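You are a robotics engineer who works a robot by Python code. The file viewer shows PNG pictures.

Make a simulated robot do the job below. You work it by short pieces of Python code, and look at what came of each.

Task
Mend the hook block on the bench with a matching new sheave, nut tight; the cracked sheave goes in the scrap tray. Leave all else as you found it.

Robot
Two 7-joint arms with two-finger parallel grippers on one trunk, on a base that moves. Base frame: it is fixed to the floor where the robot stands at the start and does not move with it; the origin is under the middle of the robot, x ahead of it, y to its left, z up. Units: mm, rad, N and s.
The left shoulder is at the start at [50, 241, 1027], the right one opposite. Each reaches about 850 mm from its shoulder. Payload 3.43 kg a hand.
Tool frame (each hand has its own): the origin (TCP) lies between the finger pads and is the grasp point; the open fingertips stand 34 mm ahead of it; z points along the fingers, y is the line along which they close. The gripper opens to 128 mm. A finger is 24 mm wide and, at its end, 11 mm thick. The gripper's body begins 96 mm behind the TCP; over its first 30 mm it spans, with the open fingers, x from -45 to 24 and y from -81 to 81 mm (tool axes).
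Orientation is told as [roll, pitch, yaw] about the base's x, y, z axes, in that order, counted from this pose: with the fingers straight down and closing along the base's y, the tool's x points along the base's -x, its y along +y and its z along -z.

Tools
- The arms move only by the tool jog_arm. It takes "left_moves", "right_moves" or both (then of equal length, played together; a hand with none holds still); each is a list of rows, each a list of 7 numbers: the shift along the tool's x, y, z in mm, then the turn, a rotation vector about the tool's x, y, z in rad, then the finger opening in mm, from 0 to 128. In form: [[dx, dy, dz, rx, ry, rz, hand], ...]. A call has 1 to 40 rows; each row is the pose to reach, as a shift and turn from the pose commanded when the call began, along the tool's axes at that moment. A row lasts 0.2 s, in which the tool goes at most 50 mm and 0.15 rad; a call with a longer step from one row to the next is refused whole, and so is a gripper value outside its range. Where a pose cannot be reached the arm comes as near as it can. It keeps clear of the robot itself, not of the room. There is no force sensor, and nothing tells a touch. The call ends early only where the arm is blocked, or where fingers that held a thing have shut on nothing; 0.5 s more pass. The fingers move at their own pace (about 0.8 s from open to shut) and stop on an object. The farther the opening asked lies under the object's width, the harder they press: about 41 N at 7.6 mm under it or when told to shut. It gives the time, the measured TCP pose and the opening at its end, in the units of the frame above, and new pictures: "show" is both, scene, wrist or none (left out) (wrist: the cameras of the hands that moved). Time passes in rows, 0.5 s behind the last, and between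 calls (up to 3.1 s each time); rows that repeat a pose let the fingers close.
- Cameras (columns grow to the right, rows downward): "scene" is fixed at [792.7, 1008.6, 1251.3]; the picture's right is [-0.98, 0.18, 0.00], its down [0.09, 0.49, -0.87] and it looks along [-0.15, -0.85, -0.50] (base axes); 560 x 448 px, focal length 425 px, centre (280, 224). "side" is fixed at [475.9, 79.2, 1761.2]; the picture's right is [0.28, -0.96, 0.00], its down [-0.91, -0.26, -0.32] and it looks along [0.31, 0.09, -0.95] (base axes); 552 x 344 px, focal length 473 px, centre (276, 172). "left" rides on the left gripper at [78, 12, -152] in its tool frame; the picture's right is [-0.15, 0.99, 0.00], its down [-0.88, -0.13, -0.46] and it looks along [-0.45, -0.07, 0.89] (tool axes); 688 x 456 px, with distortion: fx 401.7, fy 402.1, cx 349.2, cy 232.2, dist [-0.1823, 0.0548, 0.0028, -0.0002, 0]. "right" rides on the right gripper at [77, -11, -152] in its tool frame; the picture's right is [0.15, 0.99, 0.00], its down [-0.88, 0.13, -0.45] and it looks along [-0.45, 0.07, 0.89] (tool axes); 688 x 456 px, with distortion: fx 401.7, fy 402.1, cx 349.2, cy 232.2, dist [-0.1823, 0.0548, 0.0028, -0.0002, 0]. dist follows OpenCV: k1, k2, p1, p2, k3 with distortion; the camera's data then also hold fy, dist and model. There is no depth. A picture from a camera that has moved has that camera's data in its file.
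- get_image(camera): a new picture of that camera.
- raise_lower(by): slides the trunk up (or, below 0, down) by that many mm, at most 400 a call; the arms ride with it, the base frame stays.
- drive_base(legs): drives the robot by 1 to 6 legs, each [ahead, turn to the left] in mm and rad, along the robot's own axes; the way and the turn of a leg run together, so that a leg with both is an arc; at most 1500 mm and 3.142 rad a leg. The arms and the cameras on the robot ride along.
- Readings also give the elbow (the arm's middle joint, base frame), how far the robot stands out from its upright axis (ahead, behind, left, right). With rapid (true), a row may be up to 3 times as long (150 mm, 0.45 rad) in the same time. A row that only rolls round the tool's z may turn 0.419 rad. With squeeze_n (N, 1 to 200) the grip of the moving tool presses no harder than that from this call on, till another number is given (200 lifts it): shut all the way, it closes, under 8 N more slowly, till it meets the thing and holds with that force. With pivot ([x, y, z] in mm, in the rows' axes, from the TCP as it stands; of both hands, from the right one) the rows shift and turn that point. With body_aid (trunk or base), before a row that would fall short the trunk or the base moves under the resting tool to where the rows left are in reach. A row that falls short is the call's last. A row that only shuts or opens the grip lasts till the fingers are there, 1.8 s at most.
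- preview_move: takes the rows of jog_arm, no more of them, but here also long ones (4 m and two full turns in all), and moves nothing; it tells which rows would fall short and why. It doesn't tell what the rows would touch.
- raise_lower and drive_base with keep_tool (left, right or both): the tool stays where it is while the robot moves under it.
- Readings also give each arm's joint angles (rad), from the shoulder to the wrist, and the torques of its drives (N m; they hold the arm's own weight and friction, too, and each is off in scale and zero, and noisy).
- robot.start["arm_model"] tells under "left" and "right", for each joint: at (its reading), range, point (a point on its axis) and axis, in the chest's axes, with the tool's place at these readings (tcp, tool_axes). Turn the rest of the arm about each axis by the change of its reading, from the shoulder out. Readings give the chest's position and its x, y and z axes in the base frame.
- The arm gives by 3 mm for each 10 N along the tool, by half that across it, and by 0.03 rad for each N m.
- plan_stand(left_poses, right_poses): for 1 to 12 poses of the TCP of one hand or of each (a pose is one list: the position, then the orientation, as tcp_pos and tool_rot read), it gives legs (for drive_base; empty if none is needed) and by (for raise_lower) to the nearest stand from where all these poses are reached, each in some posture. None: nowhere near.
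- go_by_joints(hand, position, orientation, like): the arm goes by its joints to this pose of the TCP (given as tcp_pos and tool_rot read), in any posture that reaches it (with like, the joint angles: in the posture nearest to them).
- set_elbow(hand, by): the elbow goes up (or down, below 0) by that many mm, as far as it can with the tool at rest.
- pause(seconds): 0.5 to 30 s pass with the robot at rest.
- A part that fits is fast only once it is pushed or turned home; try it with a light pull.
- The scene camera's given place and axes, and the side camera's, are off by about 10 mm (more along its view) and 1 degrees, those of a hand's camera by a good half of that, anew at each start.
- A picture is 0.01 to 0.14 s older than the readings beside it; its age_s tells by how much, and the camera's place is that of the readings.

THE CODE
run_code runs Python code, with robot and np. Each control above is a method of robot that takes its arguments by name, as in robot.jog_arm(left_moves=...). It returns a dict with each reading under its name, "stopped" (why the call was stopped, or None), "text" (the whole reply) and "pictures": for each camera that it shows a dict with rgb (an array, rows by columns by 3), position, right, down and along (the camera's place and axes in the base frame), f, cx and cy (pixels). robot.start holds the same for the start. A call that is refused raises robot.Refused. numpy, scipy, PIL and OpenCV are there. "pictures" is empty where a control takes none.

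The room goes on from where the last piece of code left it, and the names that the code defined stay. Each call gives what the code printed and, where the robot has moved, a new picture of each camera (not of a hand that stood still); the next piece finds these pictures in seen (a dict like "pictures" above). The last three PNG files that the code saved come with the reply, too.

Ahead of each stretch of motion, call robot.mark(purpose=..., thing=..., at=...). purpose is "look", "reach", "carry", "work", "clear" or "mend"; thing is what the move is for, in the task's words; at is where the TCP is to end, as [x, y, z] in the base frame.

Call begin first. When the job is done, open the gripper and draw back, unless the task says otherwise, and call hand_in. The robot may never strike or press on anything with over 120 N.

Request:
begin()

```text
The code runs in /workdir/runs/start0.
time_s: 0.0
left_tcp_pos: [305.8, 420.9, 1012.8]
left_tool_rot: [0.002, -0.001, 0.001]
left_finger_gap: 128.1
left_joint angles: [0.255, 2.032, 0.176, 1.911, 2.157, -1.805, 0.393]
left_joint torques: [4.87, 10.5, 5.34, -2.84, 0.04, -0.01, -0.06]
left_elbow: [31.8, 516.4, 1165.5]
right_tcp_pos: [437.8, 39.2, 977.2]
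right_tool_rot: [-0.001, -0.001, 0.001]
right_finger_gap: 128.1
right_joint angles: [1.733, -0.014, -1.157, 1.272, 1.613, -2.011, 1.33]
right_joint torques: [13.03, 1.02, 6.48, -0.21, -0.14, -0.04, 0.02]
right_elbow: [351.7, -219.6, 1085.1]
trunk travel left (down, up): [-198.0, 203.0]
robot x, y, heading: [-0.3, 1.9, -0.003]
stands out: [484.0, 280.0, 588.0, 298.0]
chest position: [-0.3, -0.5, 1025.6]
chest axes: [[1.0, 0.0, 0.0], [0.0, 1.0, 0.0], [0.0, 0.0, 1.0]]
at 0 s; pictures: scene, right, left, side
```

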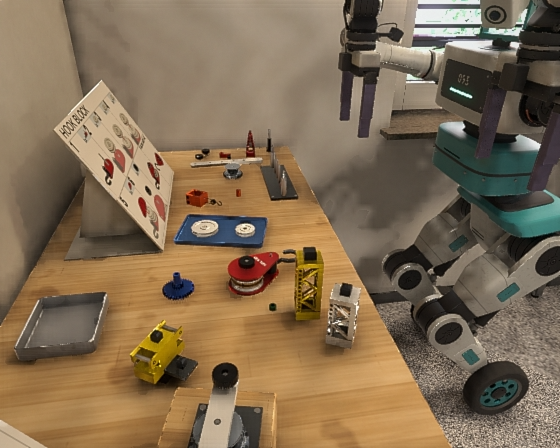

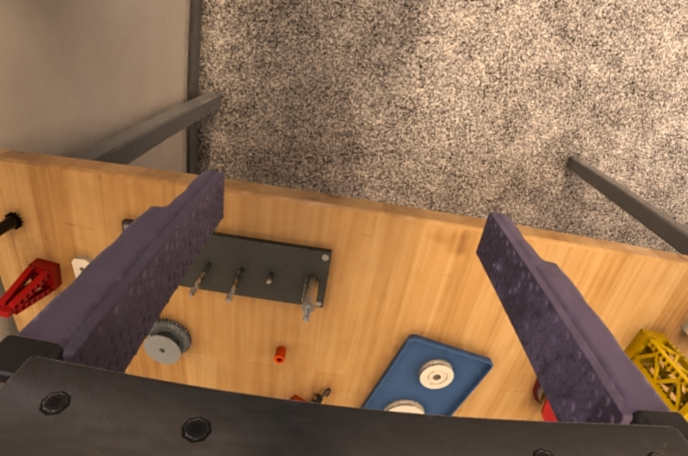

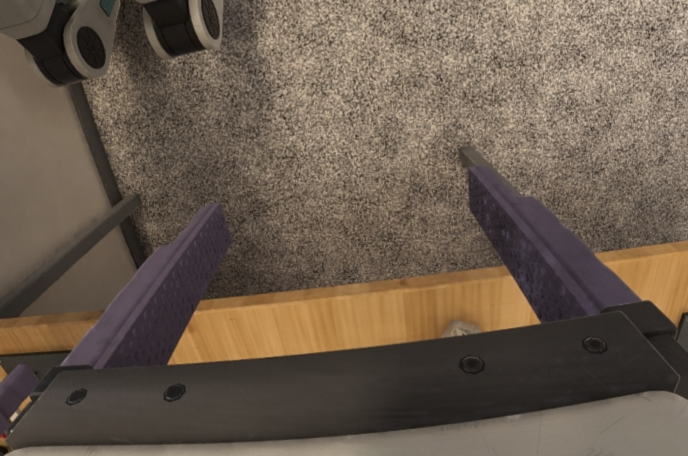

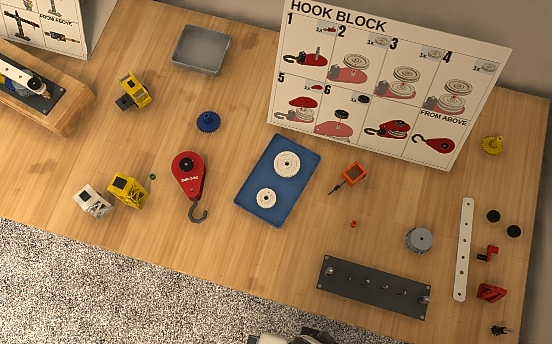

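```python
from PIL import Image
import cv2, json
print({k:(v if k not in('pictures','text','arm_model') else '') for k,v in robot.start.items()})
print(robot.start['arm_model'])
P=robot.start['pictures']
for k,v in P.items(): print(k,{a:b for a,b in v.items() if a!='rgb'})
def crop(img,box,s,name):
    im=Image.fromarray(np.asarray(img).astype(np.uint8)).crop(box)
    im=im.resize((int(im.width*s),int(im.height*s)),Image.BICUBIC); im.save(name)
crop(P['side']['rgb'],(260,0,520,175),5,'a.png')
crop(P['side']['rgb'],(140,110,340,240),6,'b.png')
crop(P['scene']['rgb'],(160,200,340,320),7,'c.png')
```

```text
{'stopped': None, 'text': '', 'time_s': 0.0, 'left_tcp_pos': [305.8, 420.9, 1012.8], 'left_tool_rot': [0.002, -0.001, 0.001], 'left_finger_gap': 128.1, 'left_joint angles': [0.255, 2.032, 0.176, 1.911, 2.157, -1.805, 0.393], 'left_joint torques': [4.87, 10.5, 5.34, -2.84, 0.04, -0.01, -0.06], 'left_elbow': [31.8, 516.4, 1165.5], 'right_tcp_pos': [437.8, 39.2, 977.2], 'right_tool_rot': [-0.001, -0.001, 0.001], 'right_finger_gap': 128.1, 'right_joint angles': [1.733, -0.014, -1.157, 1.272, 1.613, -2.011, 1.33], 'right_joint torques': [13.03, 1.02, 6.48, -0.21, -0.14, -0.04, 0.02], 'right_elbow': [351.7, -219.6, 1085.1], 'trunk travel left (down, up)': [-198.0, 203.0], 'robot x, y, heading': [-0.3, 1.9, -0.003], 'stands out': [484.0, 280.0, 588.0, 298.0], 'chest position': [-0.3, -0.5, 1025.6], 'chest axes': [[1.0, 0.0, 0.0], [0.0, 1.0, 0.0], [0.0, 0.0, 1.0]], 'pictures': '', 'arm_model': ''}
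{'left': {'at': [0.25395, 2.03156, 0.17575, 1.91183, 2.15775, -1.80484, 0.39322], 'range': [[-1.15192, 2.96706], [-0.40143, 2.56563], [-2.56563, 2.56563], [0.03491, 2.51327], [-2.86234, 2.86234], [-2.00713, 2.00713], [-3.00197, 3.00197]], 'point': [[50.0, 176.8, 0.0], [50.0, 241.2, 0.0], [39.6, 324.5, 40.0], [33.6, 517.3, 141.4], [123.9, 497.9, 174.4], [307.2, 421.8, 221.8], [307.2, 421.8, 166.8]], 'axis': [[0.0, -1.0, 0.0], [0.9679, 0.0, 0.2512], [0.1117, -0.8957, -0.4303], [0.3908, 0.4377, -0.8097], [-0.8984, 0.3728, -0.2321], [-0.3832, -0.9237, -0.0002], [-0.0002, -0.0001, 1.0]], 'slides': [False, False, False, False, False, False, False], 'tcp': [307.2, 421.8, -14.2], 'tool_axes': [[-1.0, 0.0, -0.0002], [0.0, 1.0, 0.0001], [0.0002, 0.0001, -1.0]]}, 'right': {'at': [1.73381, -0.01344, -1.15663, 1.27217, 1.61268, -2.0101, 1.32942], 'range': [[-1.15192, 2.96706], [-0.40143, 2.56563], [-2.56563, 2.56563], [0.03491, 2.51327], [-2.86234, 2.86234], [-2.00713, 2.00713], [-3.00197, 3.00197]], 'point': [[50.0, -176.7, 0.0], [50.0, -241.1, 0.0], [141.8, -239.9, 15.1], [354.3, -218.7, 58.2], [394.4, -139.5, 99.8], [438.5, 39.8, 186.6], [438.6, 39.8, 131.6]], 'axis': [[0.0, -1.0, 0.0], [0.1624, 0.0, -0.9867], [0.9866, 0.0134, 0.1623], [-0.1433, -0.4024, 0.9042], [0.2163, 0.8788, 0.4253], [0.9709, -0.2394, 0.0009], [0.001, -0.0001, -1.0]], 'slides': [False, False, False, False, False, False, False], 'tcp': [438.7, 39.8, -49.4], 'tool_axes': [[-1.0, 0.0004, -0.001], [0.0004, 1.0, -0.0001], [0.001, -0.0001, -1.0]]}}
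scene {'position': array([ 792.7, 1008.6, 1251.3]), 'right': array([-0.9841,  0.1778,  0.    ]), 'down': array([ 0.088 ,  0.4874, -0.8687]), 'along': array([-0.1544, -0.8549, -0.4953]), 'f': 425.1, 'cx': 280.0, 'cy': 224.0, 'age_s': 0.02}
right {'position': array([ 359.9,   28.4, 1128.7]), 'right': array([-1.453e-01,  9.894e-01, -5.000e-04]), 'down': array([0.8798, 0.1295, 0.4575]), 'along': array([ 0.4528,  0.066 , -0.8892]), 'f': 401.7, 'cx': 349.2, 'cy': 232.2, 'fy': 402.1, 'dist': array([-0.1823,  0.0548,  0.0028, -0.0002,  0.    ]), 'model': 'radial', 'age_s': 0.041}
left {'position': array([ 229.6,  433.8, 1164.4]), 'right': array([1.466e-01, 9.892e-01, 9.000e-04]), 'down': array([ 0.8806, -0.1308,  0.4554]), 'along': array([ 0.4506, -0.066 , -0.8903]), 'f': 401.7, 'cx': 349.2, 'cy': 232.2, 'fy': 402.1, 'dist': array([-0.1823,  0.0548,  0.0028, -0.0002,  0.    ]), 'model': 'radial', 'age_s': 0.04}
side {'position': array([ 475.9,   79.2, 1761.2]), 'right': array([ 0.2752, -0.9614,  0.    ]), 'down': array([-0.9104, -0.2606, -0.3213]), 'along': array([ 0.3089,  0.0884, -0.947 ]), 'f': 472.6, 'cx': 276.0, 'cy': 172.0, 'age_s': 0.044}
at 0 s; pictures: a.png, b.png, c.png
```

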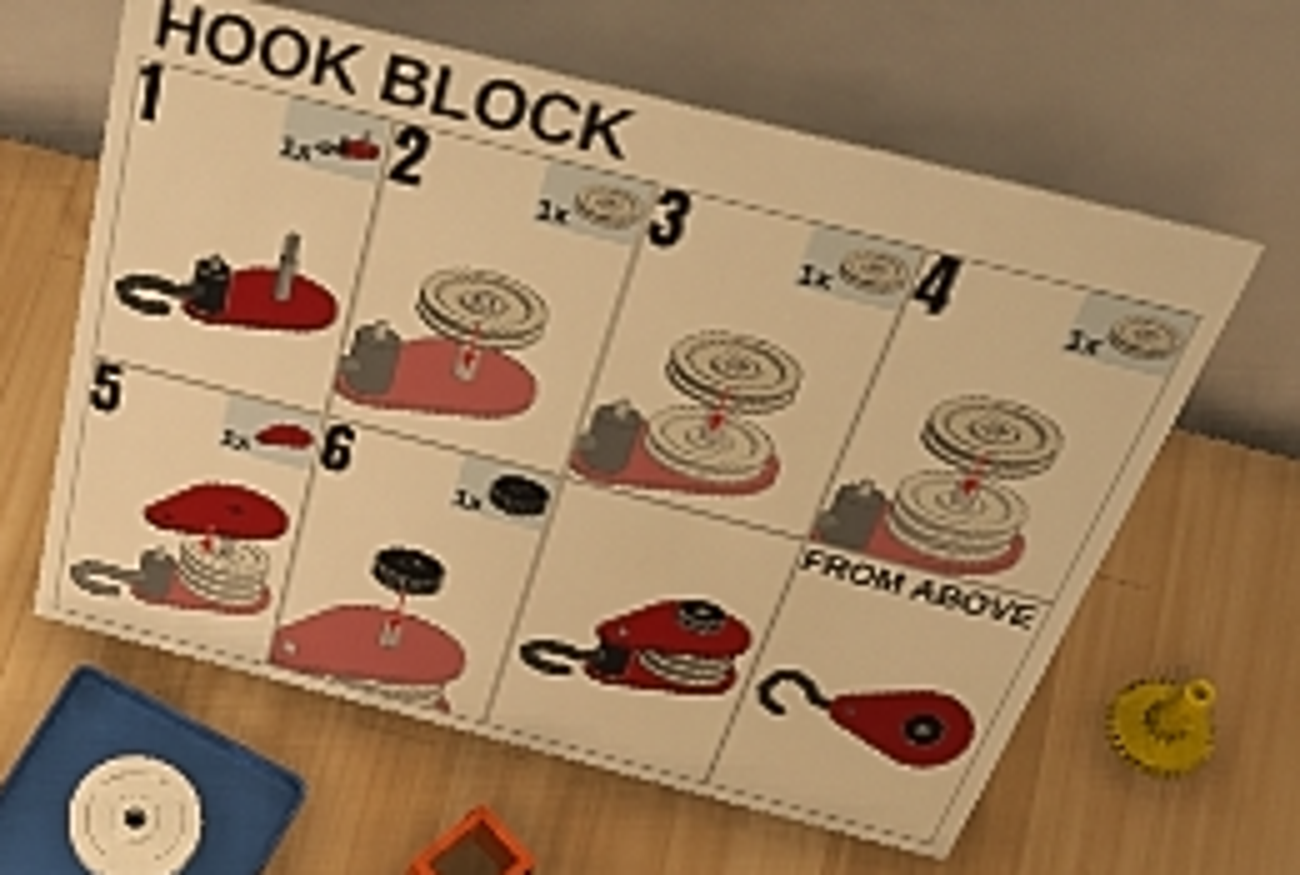

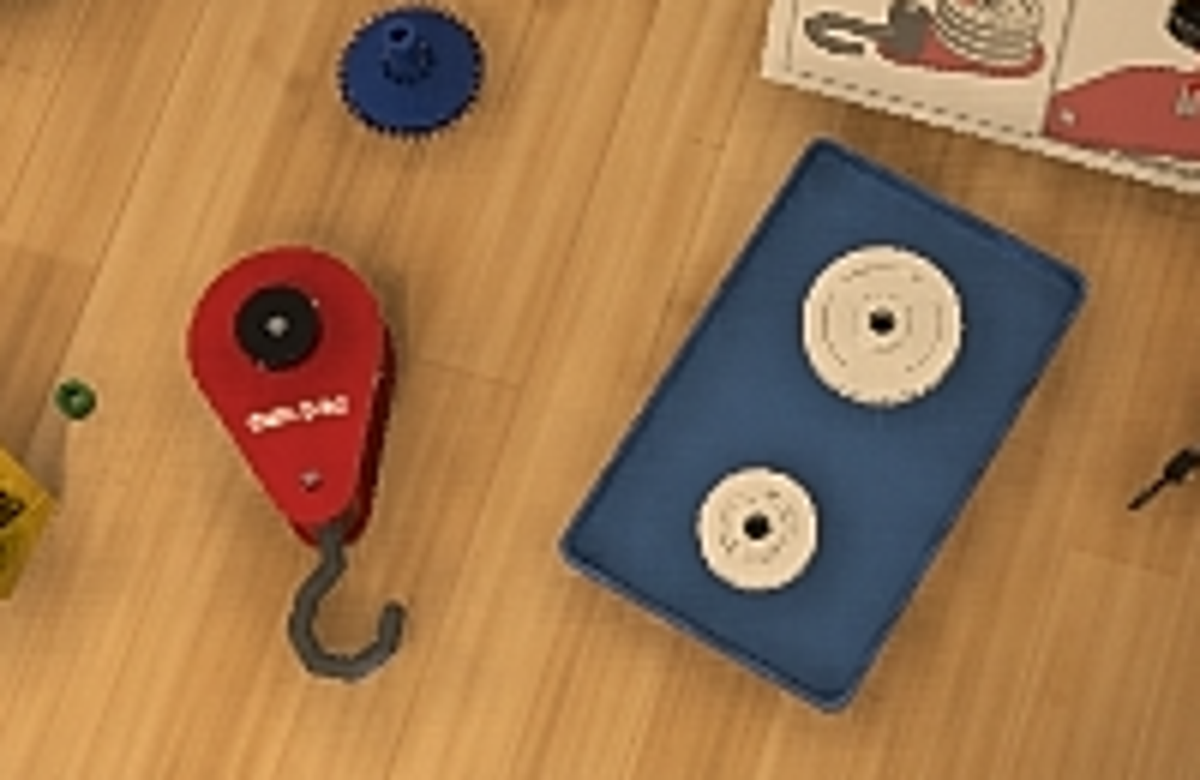

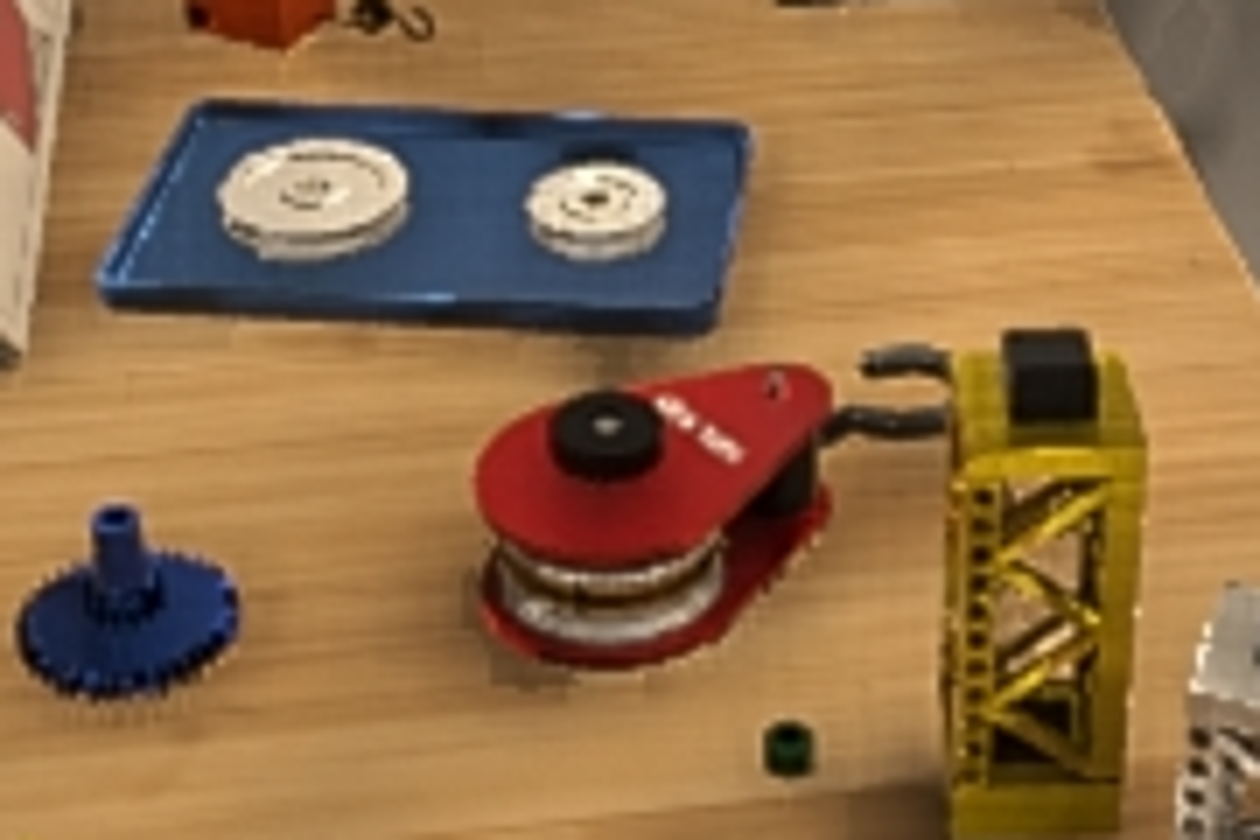

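```python
def ray(c,u,v):
    if 'dist' in c:
        K=np.array([[c['f'],0,c['cx']],[0,c['fy'],c['cy']],[0,0,1]])
        x,y=cv2.undistortPointsIter(np.array([[[u,v]]],float),K,np.array(c['dist']),None,None,(3,100,1e-9))[0,0]
    else: x,y=(u-c['cx'])/c['f'],(v-c['cy'])/c['f']
    d=x*np.array(c['right'])+y*np.array(c['down'])+np.array(c['along'])
    return np.array(c['position'],float),d/np.linalg.norm(d)
def tri(*obs):
    A=np.zeros((3,3));b=np.zeros(3);R=[]
    for c,u,v in obs:
        o,d=ray(c,u,v);M=np.eye(3)-np.outer(d,d);A+=M;b+=M@o;R.append((o,M))
    p=np.linalg.solve(A,b)
    return p.round(1),[round(float(np.linalg.norm(M@(p-o))),1) for o,M in R]
def onz(c,u,v,z):
    o,d=ray(c,u,v);return (o+d*(z-o[2])/d[2]).round(1)
def proj(c,p):
    q=np.atleast_2d(np.array(p,float))-c['position']
    z=q@c['along'];x=q@c['right']/z;y=q@c['down']/z
    if 'dist' in c:
        k1,k2,p1,p2,k3=c['dist'];r=x*x+y*y;f=1+k1*r+k2*r*r
        x,y=x*f+2*p1*x*y+p2*(r+2*x*x),y*f+p1*(r+2*y*y)+2*p2*x*y
        return np.c_[x*c['f']+c['cx'],y*c['fy']+c['cy']].squeeze()
    return np.c_[x*c['f']+c['cx'],y*c['f']+c['cy']].squeeze()
def avg(cam,n=8):
    L=[robot.get_image(camera=cam)['pictures'][cam] for i in range(n)]
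    c=dict(L[-1]);c['rgb']=np.mean([l['rgb'].astype(float) for l in L],0);return c
S0=avg('side');C0=avg('scene');R0=avg('right');L0=avg('left',2)
sb=lambda u,v:(S0,140+u/6-.5,110+v/6-.5)
sc=lambda u,v:(C0,160+u/7-.5,200+v/7-.5)
for n,a,b in [('nut',(278,326),(606,425)),('pin',(311,479),(775,380)),('big',(882,321),(313,186)),('small',(757,527),(596,199)),('green',(75,398),(789,735)),('gear',(399,37),(116,516)),('tray1',(822,137),(100,290)),('tray2',(1088,280),(197,102)),('tray3',(838,712),(750,125)),('tray4',(559,550),(715,325))]:
    print(n,tri(sb(*a),sc(*b)))
print(tri(sb(757,527),(R0,436.5,377)),tri(sc(596,199),(R0,436.5,377)))
crop(S0['rgb'],(0,0,552,344),2.5,'a.png')
crop(C0['rgb'],(0,120,400,448),3.5,'b.png')
crop(C0['rgb'],(215,240,305,305),14,'c.png')
```

```text
nut (array([745.2, 360.1, 807.5]), [6.3, 6.3])
pin (array([696.5, 332.9, 797.9]), [6.7, 6.7])
big (array([819. , 155.7, 771.9]), [6.0, 6.0])
small (array([730.2, 178.5, 770.7]), [6.6, 6.6])
green (array([710.4, 437.1, 761.5]), [7.0, 7.0])
gear (array([871.7, 358.3, 793.3]), [5.0, 5.0])
tray1 (array([886.1, 197.9, 766. ]), [6.5, 6.5])
tray2 (array([856.6,  86.2, 769.7]), [6.0, 6.0])
tray3 (array([673.5, 132.2, 767.2]), [6.9, 6.9])
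tray4 (array([702.9, 246.6, 762.6]), [8.0, 8.0])
(array([731.9, 185.4, 774.2]), [9.4, 9.4]) (array([725.1, 192.7, 776.6]), [0.0, 0.0])
at 0 s; pictures: a.png, b.png, c.png
```

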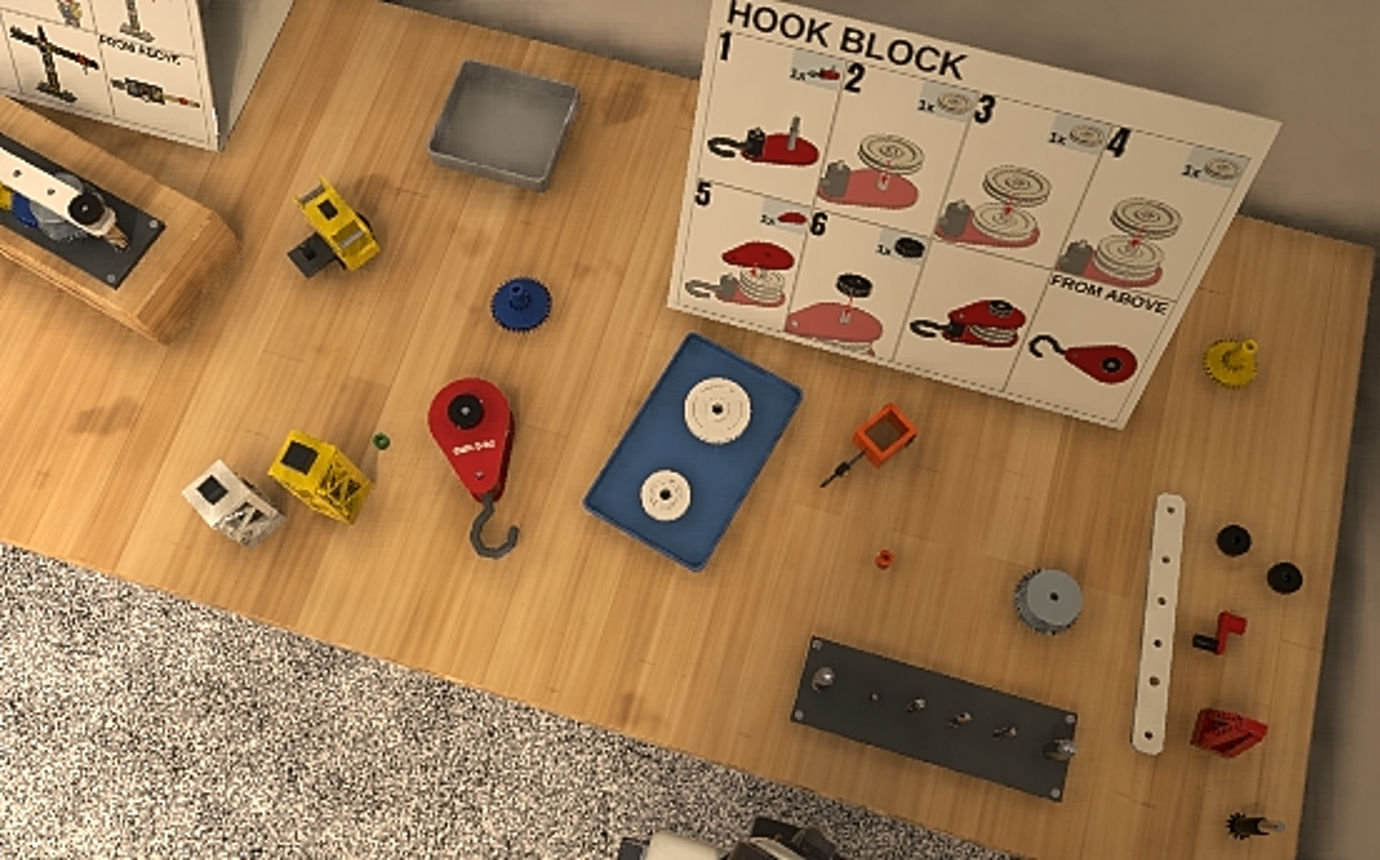

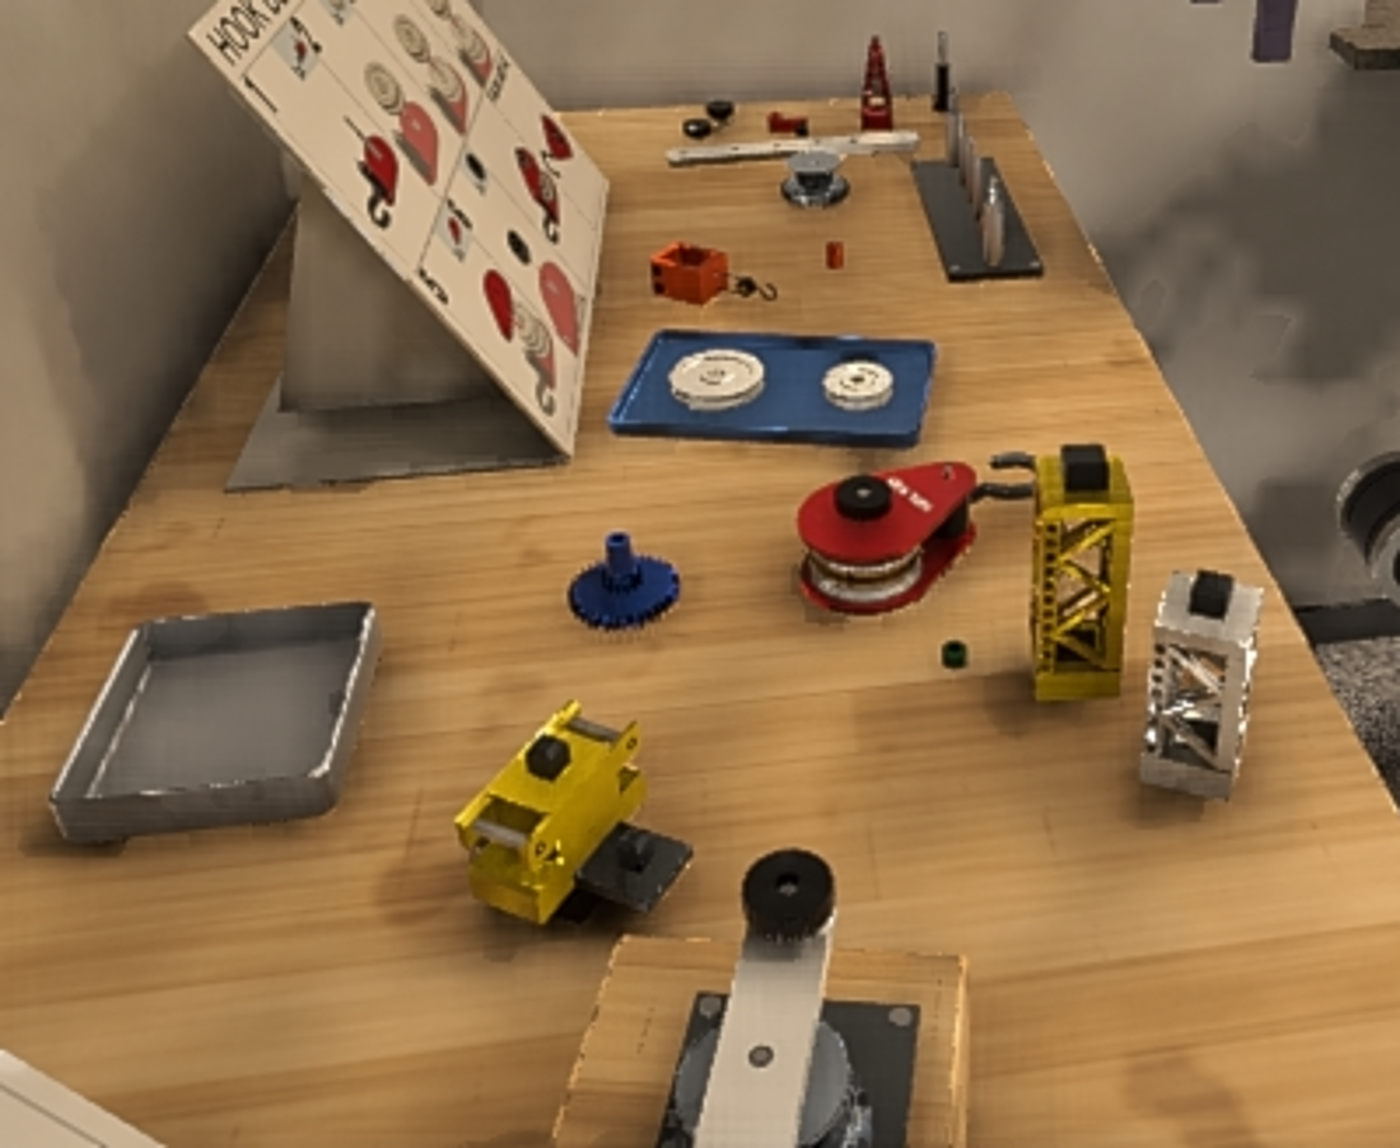

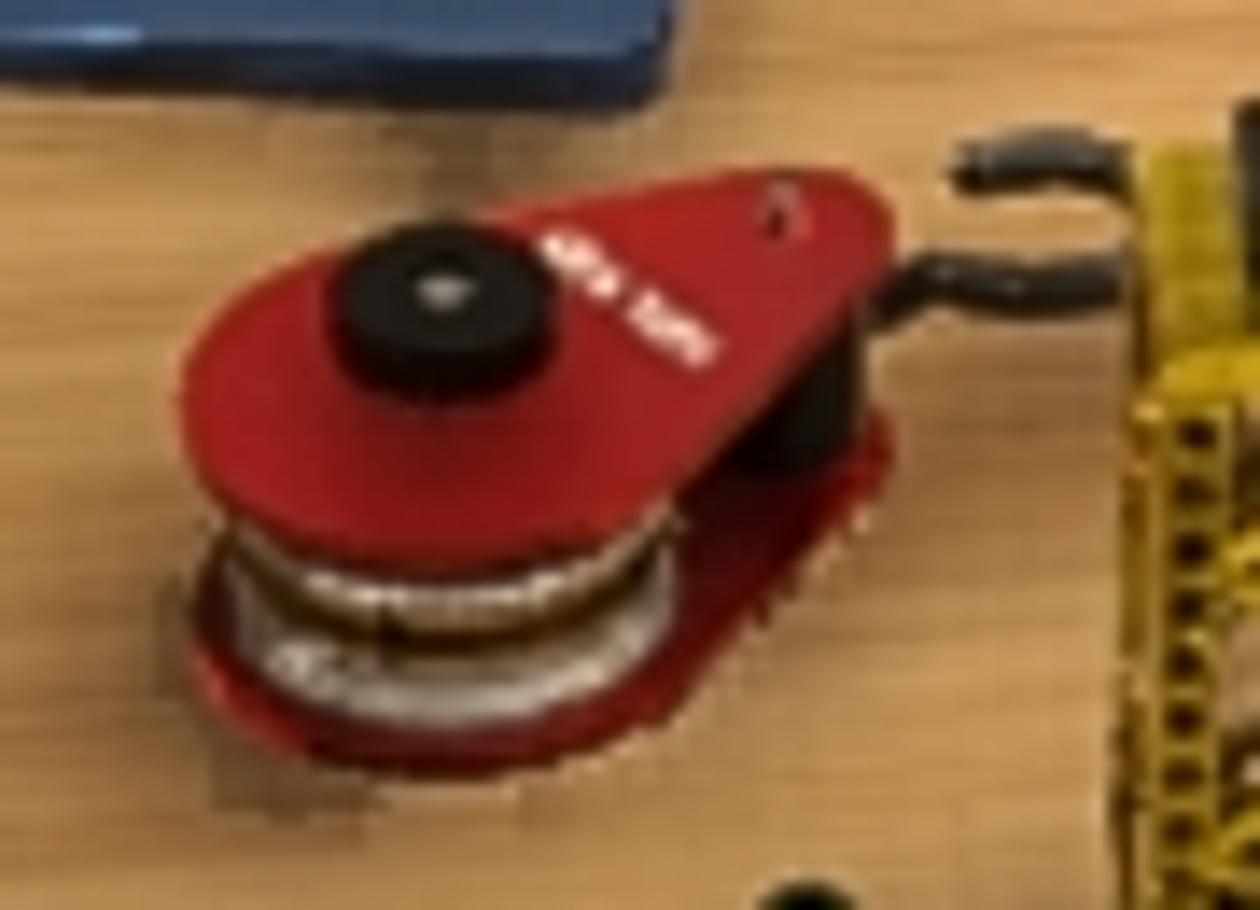

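```python
sa=lambda u,v:(S0,u/2.5-.5,v/2.5-.5)
s2=lambda u,v:(C0,u/3.5-.5,120+v/3.5-.5)
for n,a,b in [('scrapA',(466,62),(52,798)),('scrapB',(579,88),(135,622)),('scrapC',(545,183),(372,604)),('scrapD',(429,151),(325,775)),('ytower',(298,454),(1083,455)),('wtower',(211,487),(1213,580)),('cab',(326,207),(546,748)),('signBL',(668,307),(572,457)),('signBR',(1122,429),(608,185)),('orangesp',(885,555),(835,243)),('plateA',(814,636),(947,277)),('plateB',(791,720),(1041,270))]:
    print(n,tri(sa(*a),s2(*b)))
print('edge',onz(*sa(0,545),755),onz(*sa(600,728),755),onz(*sa(1000,850),755), onz(*s2(1140,325),755),onz(*s2(1395,810),755))
print('R edge',onz(R0,300,191,755),onz(R0,450,213,755))
print('L edge',onz(L0,300,289,755),onz(L0,450,272,755))
print('hook',onz(*sb(345,675),780),onz(*sb(330,540),780))
for n,a,b,z in [('big',(802,324),(964,324),772),('small',(696,528),(819,528),772),('nut',(235,326),(321,326),807),('plate',(188,345),(385,345),797)]:
    print(n,np.linalg.norm(onz(*sb(*a),z)-onz(*sb(*b),z)))
for n,a,b,z in [('big',(217,190),(409,185),772),('small',(527,200),(666,198),772),('nut',(551,430),(663,430),807),('low sheave',(496,578),(724,570),770)]:
    print(n,np.linalg.norm(onz(*sc(*a),z)-onz(*sc(*b),z)))
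print(robot.plan_stand(left_poses=[[745,360,800,0,0,0],[820,155,790,0,0,0],[1020,450,820,0,0,0]])['text'])
print(robot.plan_stand(left_poses=[[745,360,800,0,0,0],[1020,450,820,0,0,0]],right_poses=[[745,360,800,0,0,0],[820,155,790,0,0,0]])['text'])
crop(C0['rgb'],(330,0,560,448),3,'a.png')
```

```text
scrapA (array([1101. ,  488.1,  780.1]), [1.6, 1.6])
scrapB (array([1101.5,  372. ,  781.6]), [2.0, 2.0])
scrapC (array([992.9, 372. , 777.9]), [3.7, 3.7])
scrapD (array([994.5, 489.6, 777. ]), [4.9, 4.9])
ytower (array([653.2, 454.1, 880.3]), [7.6, 7.6])
wtower (array([612.8, 522.1, 855. ]), [8.8, 8.8])
cab (array([890.8, 539.8, 822.7]), [4.8, 4.8])
signBL (array([906.6, 226.8, 763. ]), [5.3, 5.3])
signBR (array([ 901.5, -194.8,  765. ]), [6.4, 6.4])
orangesp (array([727.4, -15.9, 778.4]), [7.6, 7.6])
plateA (array([648.1,  24.5, 762. ]), [6.9, 6.9])
plateB (array([576.5,  26. , 761.8]), [6.4, 6.4])
edge [537.9 723.1 755. ] [533.7 174.4 755. ] [ 531.1 -162.8  755. ] [517.5 114.6 755. ] [528.7 574.6 755. ]
R edge [511.6   0.8 755. ] [512.9 155.9 755. ]
L edge [506.  331.5 755. ] [508.8 517.4 755. ]
hook [642.5 300.8 780. ] [687.7 322.1 780. ]
big 60.01283196117309
small 44.43624646614516
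nut 30.672626232522045
plate 71.0291489460489
big 61.48406297570127
small 44.40833255144813
nut 29.364093720052022
low sheave 60.04539949071871
legs: [[0.0, 0.895], [480.2, 0.0], [0.0, -1.943]]
by: 0.0
legs: None
by: None
at 0 s; pictures: scene, side, a.png
```

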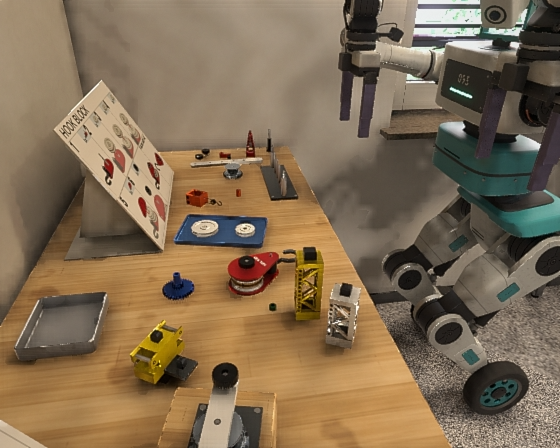

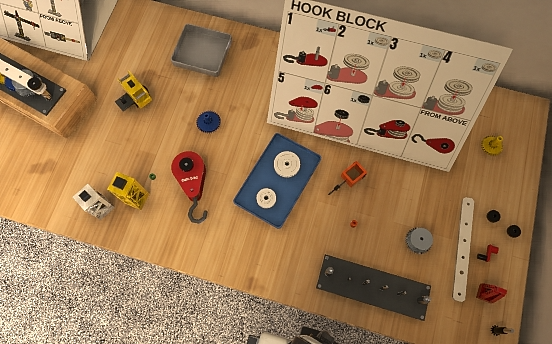

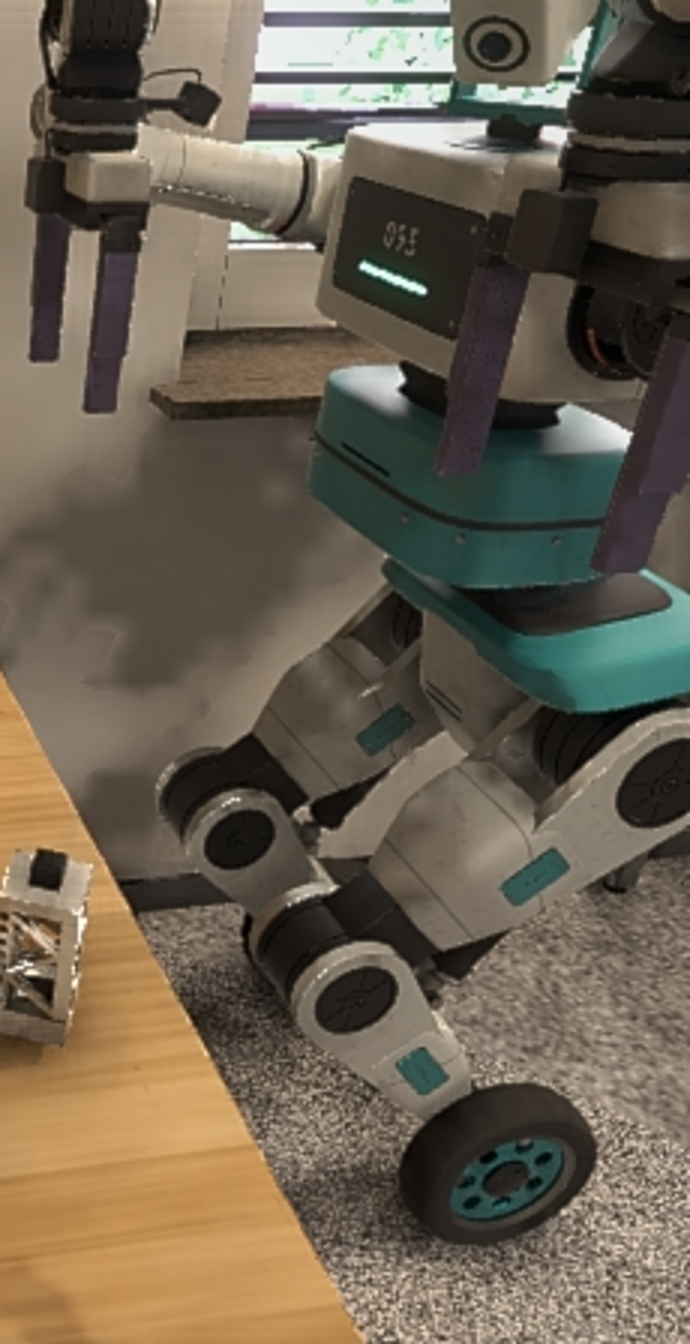

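```python
from scipy.spatial.transform import Rotation as Rot
from scipy.optimize import least_squares
print('legs',onz(R0,572,161,0),onz(L0,465,150,0),onz(R0,215,100,0),onz(L0,137,200,0))
print('knees',onz(L0,90,60,400),onz(L0,190,40,400), tri((L0,210,18),(C0,330+355/3,998/3)),tri((L0,91,47),(C0,330+239/3,840/3)))
def ony(c,u,v,y):
    o,d=ray(c,u,v);return (o+d*(y-o[1])/d[1]).round(1)
print('waist front',ony(C0,330+310/3,490/3,-110),ony(C0,330+415/3,570/3,110),'chest',ony(C0,330+317/3,310/3,-120),'pelvis',ony(C0,330+385/3,570/3,-120))
AM=robot.start['arm_model']
R0T=np.diag([-1.,1,-1])
def Rm(rpy): return Rot.from_euler('xyz',rpy).as_matrix()@R0T
def rpy_of(R): return Rot.from_matrix(R@R0T).as_euler('xyz')
def fk(h,q):
    m=AM[h];R=np.eye(3);t=np.zeros(3);pts=[]
    for i in range(7):
        p=np.array(m['point'][i]);a=np.array(m['axis'][i]);a=a/np.linalg.norm(a)
        pts.append(R@p+t)
        Ri=Rot.from_rotvec(a*(q[i]-m['at'][i])).as_matrix()
        t=R@(p-Ri@p)+t;R=R@Ri
    return R@np.array(m['tcp'])+t,R@np.array(m['tool_axes']).T,np.array(pts)
def ik(h,p,rpy,base,q0=None):
    Rb=Rot.from_euler('z',base[3]).as_matrix();pl=Rb.T@(np.array(p)-base[:3]);Rl=Rb.T@Rm(rpy)
    rg=np.array(AM[h]['range']);q0=np.clip(AM[h]['at'] if q0 is None else q0,rg[:,0]+.01,rg[:,1]-.01)
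    def f(q):
        a,R,_=fk(h,q);return np.r_[a-pl,300*Rot.from_matrix(R@Rl.T).as_rotvec(),1.0*(q-q0)]
    s=least_squares(f,q0,bounds=(rg[:,0],rg[:,1]))
    pts=fk(h,s.x)[2]@Rb.T+base[:3]
    return s.x.round(2),round(np.linalg.norm(s.fun[:6]),1),pts[3].round(),pts[5].round()
for base in ([320,200,1100,0],[320,200,1100,-0.2]):
    base=np.array(base,float);print(base)
    q=None
    for n,p,r in [('nut',[745,360,833],[0,0,0.5]),('nut up',[745,360,920],[0,0,0.5]),('new',[815,165,795],[0,0,0]),('scrap',[1035,430,800],[0,-0.35,0]),('scrap',[1035,430,800],[0,-0.2,0]),('park',[780,520,790],[0,0,0.5])]:
        print(n,ik('left',p,r,base))
    print('hold',ik('right',[645,303,792],[0,-0.7,0.52],base))
```

```text
legs [590.3 753.7   0. ] [594.7 733.6   0. ] [ 576.5 -320.7    0. ] [ 597.3 -325.6    0. ]
knees [173.9 -61.  400. ] [183.6 147.8 400. ] (array([147.1, 185. , 360. ]), [4.3, 4.3]) (array([145.4, -73.2, 358.7]), [3.3, 3.3])
waist front [ 114.1 -110.   768.5] [134.1 110.  781.9] chest [ 136.4 -120.   948.9] pelvis [   1.6 -120.   664.7]
[ 320.  200. 1100.    0.]
nut (array([-1.13,  2.57,  0.92,  1.91,  1.82, -1.09,  1.65]), np.float64(0.0), array([ 618.,  597., 1204.]), array([ 745.,  360., 1069.]))
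nut up (array([-0.91,  2.57,  0.92,  1.9 ,  2.04, -1.2 ,  1.55]), np.float64(0.0), array([ 589.,  597., 1256.]), array([ 745.,  360., 1156.]))
new (array([-1.15,  2.57,  0.99,  1.94,  1.77, -0.86,  1.23]), np.float64(166.7), array([ 620.,  596., 1200.]), array([ 734.,  345., 1079.]))
scrap (array([-1.15,  2.57,  0.68,  1.4 ,  1.82, -0.62,  0.7 ]), np.float64(98.9), array([ 620.,  599., 1194.]), array([ 858.,  483., 1053.]))
scrap (array([-1.15,  2.57,  0.71,  1.35,  1.97, -0.73,  0.57]), np.float64(116.4), array([ 620.,  599., 1195.]), array([ 867.,  488., 1064.]))
park (array([-0.95,  2.49,  0.37,  1.74,  2.08, -0.79,  1.07]), np.float64(0.0), array([ 585.,  624., 1230.]), array([ 780.,  520., 1026.]))
hold (array([ 1.3 ,  0.02, -1.88,  2.13,  0.48, -1.54,  1.71]), np.float64(0.0), array([ 668.,  -27., 1012.]), array([513., 227., 973.]))
[ 3.2e+02  2.0e+02  1.1e+03 -2.0e-01]
nut (array([-0.76,  2.57,  0.4 ,  2.11,  1.99, -0.77,  1.64]), np.float64(0.0), array([ 640.,  547., 1280.]), array([ 745.,  360., 1069.]))
nut up (array([-0.5 ,  2.57,  0.41,  2.1 ,  2.25, -0.94,  1.47]), np.float64(0.0), array([ 590.,  557., 1322.]), array([ 745.,  360., 1156.]))
new (array([-1.15,  2.57,  0.92,  1.87,  1.8 , -0.92,  1.33]), np.float64(97.7), array([ 693.,  529., 1198.]), array([ 779.,  274., 1064.]))
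scrap (array([-1.15,  2.57,  0.47,  1.25,  2.05, -0.62,  0.61]), np.float64(24.9), array([ 693.,  535., 1192.]), array([ 930.,  441., 1031.]))
scrap (array([-1.15,  2.57,  0.49,  1.19,  2.21, -0.76,  0.46]), np.float64(43.8), array([ 693.,  535., 1192.]), array([ 941.,  447., 1046.]))
park (array([-0.72,  2.1 ,  0.2 ,  1.92,  1.8 , -0.91,  1.22]), np.float64(0.0), array([ 587.,  663., 1207.]), array([ 780.,  520., 1026.]))
hold (array([ 1.31, -0.12, -1.87,  2.02,  0.51, -1.42,  1.58]), np.float64(0.0), array([ 620.,  -50., 1015.]), array([513., 227., 973.]))
at 0 s; pictures: none, as the robot has not moved
```

```python
qn=np.array([1.4,0.5,-1.3,1.5,1.5,-1.7,0])
for base in ([320,200,1100,0],[330,200,1025,0],[330,160,1100,0],[330,240,1100,0]):
    base=np.array(base,float);print(base)
    for n,p,r in [('nut',[745,360,833],[0,0,0.5]),('nut up',[745,360,920],[0,0,0.5]),('new',[815,165,795],[0,0,0]),('scrap',[1035,430,800],[0,-0.35,0]),('scrap',[1035,430,850],[0,-0.25,0]),('park',[780,520,790],[0,0,0.5])]:
        print(n,*ik('left',p,r,base,qn))
    print('hold',*ik('right',[645,303,792],[0,-0.7,0.52],base))
```

```text
[ 320.  200. 1100.    0.]
nut [ 1.23  0.69 -1.25  1.91  1.35 -1.74  1.66] 0.0 [ 609.  624. 1022.] [ 745.  360. 1069.]
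nut up [ 1.47  0.69 -1.26  1.9   1.57 -1.83  1.7 ] 0.0 [ 621.  623. 1080.] [ 745.  360. 1156.]
new [ 1.3   0.02 -1.38  1.19  1.25 -1.63  1.13] 0.0 [ 670.  428. 1020.] [ 815.  165. 1031.]
scrap [ 1.37  0.3  -1.37  0.67  1.21 -1.18  0.38] 0.0 [ 667.  515. 1044.] [ 954.  430. 1022.]
scrap [ 1.5   0.16 -1.38  0.37  1.33 -1.33  0.21] 0.0 [ 679.  471. 1082.] [ 977.  430. 1079.]
park [ 1.18  1.02 -1.29  1.74  1.36 -1.55  1.19] 0.0 [ 536.  696. 1037.] [ 780.  520. 1026.]
hold [ 1.3   0.02 -1.88  2.13  0.48 -1.54  1.71] 0.0 [ 668.  -27. 1012.] [513. 227. 973.]
[ 330.  200. 1025.    0.]
nut [ 1.44  0.7  -1.26  1.95  1.55 -1.81  1.72] 0.0 [627. 627. 997.] [ 745.  360. 1069.]
nut up [ 1.68  0.68 -1.28  1.86  1.77 -1.89  1.73] 0.0 [ 631.  621. 1059.] [ 745.  360. 1156.]
new [ 1.43  0.04 -1.34  1.27  1.36 -1.74  1.19] 0.0 [688. 434. 985.] [ 815.  165. 1031.]
scrap [ 1.47  0.38 -1.33  0.83  1.21 -1.34  0.44] 0.0 [ 674.  538. 1000.] [ 954.  430. 1022.]
scrap [ 1.6   0.24 -1.35  0.53  1.32 -1.47  0.28] 0.0 [ 686.  495. 1040.] [ 977.  430. 1079.]
park [ 1.32  1.06 -1.25  1.81  1.48 -1.7   1.22] 0.0 [544. 703. 990.] [ 780.  520. 1026.]
hold [ 1.43 -0.01 -1.7   2.23  0.69 -1.66  1.7 ] 0.0 [687. -18. 980.] [513. 227. 973.]
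[ 330.  160. 1100.    0.]
nut [ 1.23  0.83 -1.25  1.98  1.38 -1.71  1.6 ] 0.0 [ 593.  616. 1030.] [ 745.  360. 1069.]
nut up [ 1.46  0.82 -1.25  1.97  1.59 -1.82  1.64] 0.0 [ 604.  615. 1082.] [ 745.  360. 1156.]
new [ 1.27  0.16 -1.37  1.36  1.25 -1.65  1.15] 0.0 [ 677.  431. 1012.] [ 815.  165. 1031.]
scrap [ 1.35  0.42 -1.34  0.77  1.21 -1.19  0.36] 0.0 [ 665.  510. 1041.] [ 954.  430. 1022.]
scrap [ 1.48  0.32 -1.36  0.55  1.31 -1.35  0.23] 0.0 [ 680.  479. 1076.] [ 977.  430. 1079.]
park [ 1.18  1.13 -1.31  1.74  1.39 -1.51  1.1 ] 0.0 [ 522.  673. 1048.] [ 780.  520. 1026.]
hold [ 1.32 -0.13 -1.88  2.02  0.53 -1.54  1.75] 0.0 [ 674.  -22. 1019.] [513. 227. 973.]
[ 330.  240. 1100.    0.]
nut [ 1.22  0.58 -1.26  1.91  1.33 -1.77  1.76] 0.0 [ 636.  635. 1013.] [ 745.  360. 1069.]
nut up [ 1.48  0.58 -1.28  1.89  1.57 -1.82  1.8 ] 0.0 [ 649.  635. 1081.] [ 745.  360. 1156.]
new [ 1.31 -0.1  -1.4   1.09  1.25 -1.62  1.16] 0.0 [ 677.  432. 1023.] [ 815.  165. 1031.]
scrap [ 1.36  0.28 -1.37  0.76  1.17 -1.21  0.5 ] 0.0 [ 678.  547. 1041.] [ 954.  430. 1022.]
scrap [ 1.49  0.17 -1.38  0.53  1.29 -1.35  0.36] 0.0 [ 688.  515. 1078.] [ 977.  430. 1079.]
park [ 1.16  0.96 -1.28  1.81  1.34 -1.58  1.31] 0.0 [ 560.  724. 1029.] [ 780.  520. 1026.]
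hold [ 1.29  0.13 -1.9   2.27  0.42 -1.58  1.71] 0.0 [ 676.  -23. 1007.] [513. 227. 973.]
at 0 s; pictures: none, as the robot has not moved
```

```python
for base in ([290,280,1095,-0.45],[290,280,1025,-0.45]):
    base=np.array(base,float);print(base)
    for n,p,r in [('nut',[745,360,833],[0,0,0.5]),('nut up',[745,360,920],[0,0,0.5]),('new',[815,165,795],[0,0,0]),('scrap',[1035,430,800],[0,0,0]),('scrap',[1035,430,850],[0,-0.1,0]),('park',[780,520,790],[0,0,0.5])]:
        print(n,*ik('left',p,r,base,qn))
    print('hold',*ik('right',[645,303,792],[0,-0.7,0.52],base))
def sim(legs,s=(0,0,0)):
    x,y,h=s
    for d,a in legs:
        if abs(a)<1e-6: x+=d*np.cos(h);y+=d*np.sin(h)
        else: x+=d/a*(np.sin(h+a)-np.sin(h));y-=d/a*(np.cos(h+a)-np.cos(h))
        h+=a
    return np.array([x,y,h])
mk=lambda p:[[60,p[0]],[p[1],0],[70,-0.45-p[0]]]
s=least_squares(lambda p:sim(mk(p))[:2]-[290,280],[0.9,300]);LEGS=mk(s.x.round(3).tolist());print(LEGS,sim(LEGS))
```

```text
[ 2.900e+02  2.800e+02  1.095e+03 -4.500e-01]
nut [ 1.23  1.12 -1.26  2.14  1.44 -1.65  1.95] 0.0 [ 689.  655. 1049.] [ 745.  360. 1069.]
nut up [ 1.47  1.1  -1.24  2.13  1.66 -1.8   1.98] 0.0 [ 698.  649. 1086.] [ 745.  360. 1156.]
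new [ 1.26  0.43 -1.29  1.41  1.26 -1.66  1.37] 0.0 [ 738.  455. 1010.] [ 815.  165. 1031.]
scrap [ 1.4   0.62 -1.34  0.52  1.38 -1.52  0.34] 0.0 [ 746.  511. 1055.] [1035.  430. 1036.]
scrap [ 1.44  0.77 -1.3   0.84  1.33 -1.55  0.5 ] 0.0 [ 739.  556. 1069.] [1011.  430. 1085.]
park [ 1.23  1.57 -1.47  2.05  1.46 -1.36  1.45] 0.0 [ 592.  746. 1090.] [ 780.  520. 1026.]
hold [ 1.27  0.01 -1.79  2.01  0.55 -1.21  1.23] 0.0 [ 503.  -72. 1000.] [513. 227. 973.]
[ 2.900e+02  2.800e+02  1.025e+03 -4.500e-01]
nut [ 1.42  1.11 -1.25  2.14  1.62 -1.77  1.97] 0.0 [ 696.  651. 1009.] [ 745.  360. 1069.]
nut up [ 1.68  1.06 -1.25  2.05  1.82 -1.92  1.99] 0.0 [ 703.  638. 1050.] [ 745.  360. 1156.]
new [ 1.39  0.43 -1.27  1.43  1.37 -1.76  1.4 ] 0.0 [746. 453. 978.] [ 815.  165. 1031.]
scrap [ 1.52  0.65 -1.33  0.57  1.37 -1.65  0.36] 0.0 [ 748.  517. 1017.] [1035.  430. 1036.]
scrap [ 1.57  0.76 -1.29  0.81  1.33 -1.68  0.48] 0.0 [ 741.  550. 1030.] [1011.  430. 1085.]
park [ 1.36  1.6  -1.36  2.08  1.58 -1.57  1.44] 0.0 [ 586.  750. 1027.] [ 780.  520. 1026.]
hold [ 1.39 -0.   -1.64  2.08  0.74 -1.31  1.19] 0.0 [513. -73. 967.] [513. 227. 973.]
[[60, 0.936], [296.178, 0], [70, -1.3860000000000001]] [289.88670876 280.09612685  -0.45      ]
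at 0 s; pictures: none, as the robot has not moved
```

```python
def show(r):
    global ST; ST=r
    print('t',r['time_s'],'stopped',r['stopped'],'base',r['robot x, y, heading'],r['chest position'])
    for h in('left','right'): print(h,r[h+'_tcp_pos'],r[h+'_tool_rot'],r[h+'_finger_gap'],r[h+'_joint angles'],r[h+'_joint torques'],r[h+'_elbow'])
robot.mark(purpose='reach',thing='hook block',at=[745,526,1073])
r=robot.raise_lower(by=60)
r=robot.drive_base(legs=LEGS);show(r);print(r['text'])
```

```text
t 9.4 stopped None base [290.5, 275.0, -0.483] [289.5, 275.3, 1085.9]
left [757.6, 505.1, 1073.1] [0.0, 0.0, -0.485] 128.1 [0.253, 2.035, 0.175, 1.909, 2.161, -1.803, 0.391] [4.69, 10.07, 5.35, -2.66, 0.04, 0.02, -0.08] [559.9, 714.2, 1226.9]
right [697.4, 105.0, 1037.5] [-0.001, -0.002, -0.485] 128.1 [1.735, -0.014, -1.157, 1.272, 1.614, -2.009, 1.33] [12.47, 1.15, 6.53, 0.0, -0.13, -0.03, 0.0] [499.6, -85.0, 1145.6]
time_s: 9.4
left_tcp_pos: [757.6, 505.1, 1073.1]
left_tool_rot: [0.0, 0.0, -0.485]
left_finger_gap: 128.1
left_joint angles: [0.253, 2.035, 0.175, 1.909, 2.161, -1.803, 0.391]
left_joint torques: [4.69, 10.07, 5.35, -2.66, 0.04, 0.02, -0.08]
left_elbow: [559.9, 714.2, 1226.9]
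right_tcp_pos: [697.4, 105.0, 1037.5]
right_tool_rot: [-0.001, -0.002, -0.485]
right_finger_gap: 128.1
right_joint angles: [1.735, -0.014, -1.157, 1.272, 1.614, -2.009, 1.33]
right_joint torques: [12.47, 1.15, 6.53, 0.0, -0.13, -0.03, 0.0]
right_elbow: [499.6, -85.0, 1145.6]
trunk travel left (down, up): [-258.0, 143.0]
robot x, y, heading: [290.5, 275.0, -0.483]
stands out: [484.0, 280.0, 587.0, 298.0]
chest position: [289.5, 275.3, 1085.9]
chest axes: [[0.8844, -0.4668, -0.0001], [0.4668, 0.8844, 0.0001], [0.0001, -0.0001, 1.0]]
at 9 s; pictures: scene, right, left, side
```

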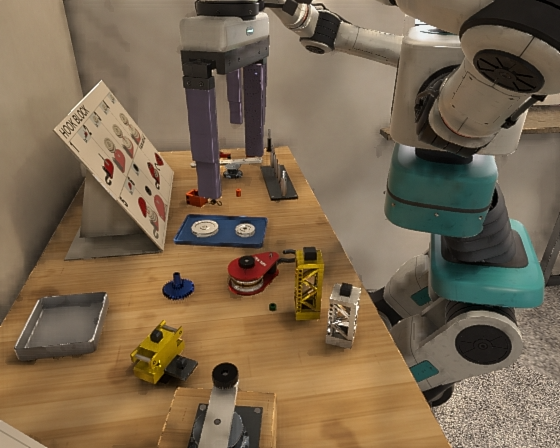

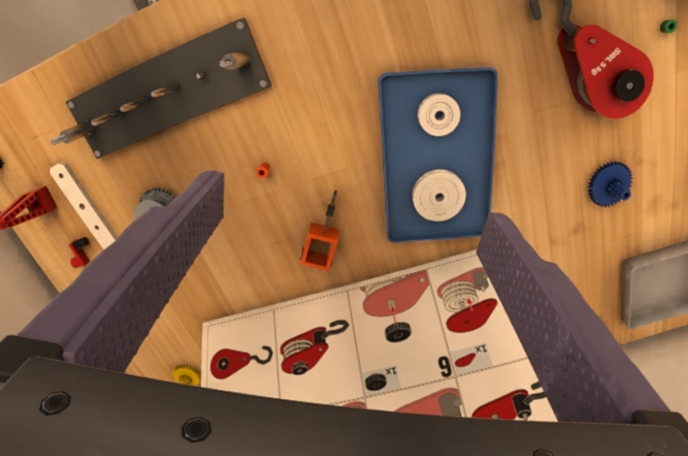

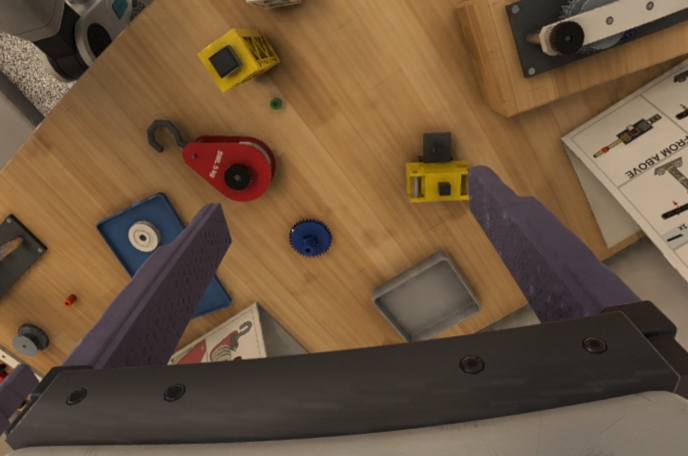

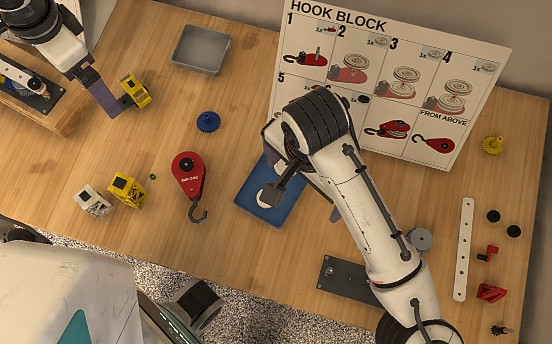

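```python
def snap(cam,n=4):
    L=[robot.get_image(camera=cam) for i in range(n)]
    c=dict(L[-1]['pictures'][cam]);c['rgb']=np.mean([l['pictures'][cam]['rgb'].astype(float) for l in L],0)
    c['cam']=cam
    if cam in('left','right'):
        src=L[-1] if cam+'_tcp_pos' in L[-1] else ST
        c['tcp']=np.array(src[cam+'_tcp_pos']);c['rpy']=np.array(src[cam+'_tool_rot']);c['gap']=src[cam+'_finger_gap']
    return c
print(robot.get_image(camera='left').keys())
L1=snap('left');R1=snap('right')
S0['cam']='side';C0['cam']='scene'
for c in (L1,R1):
    R=Rm(c['rpy']);print(R.T@(c['position']-c['tcp']),(R.T@np.c_[c['right'],c['down'],c['along']]).T.round(4))
crop(L1['rgb'],(90,20,350,270),5,'a.png')
crop(R1['rgb'],(370,0,688,250),4,'b.png')
crop(L1['rgb'],(360,120,500,350),5,'c.png')
```

```text
dict_keys(['stopped', 'text', 'taken', 'pictures'])
[  77.89262046   11.17451015 -149.3       ] [[-1.469e-01  9.892e-01  5.000e-04]
 [-8.806e-01 -1.305e-01 -4.555e-01]
 [-4.505e-01 -6.740e-02  8.902e-01]]
[  78.68768412  -10.91843228 -151.04683447] [[ 0.1448  0.9895 -0.0015]
 [-0.8818  0.1284 -0.4539]
 [-0.4489  0.067   0.891 ]]
at 9 s; pictures: a.png, b.png, c.png
```

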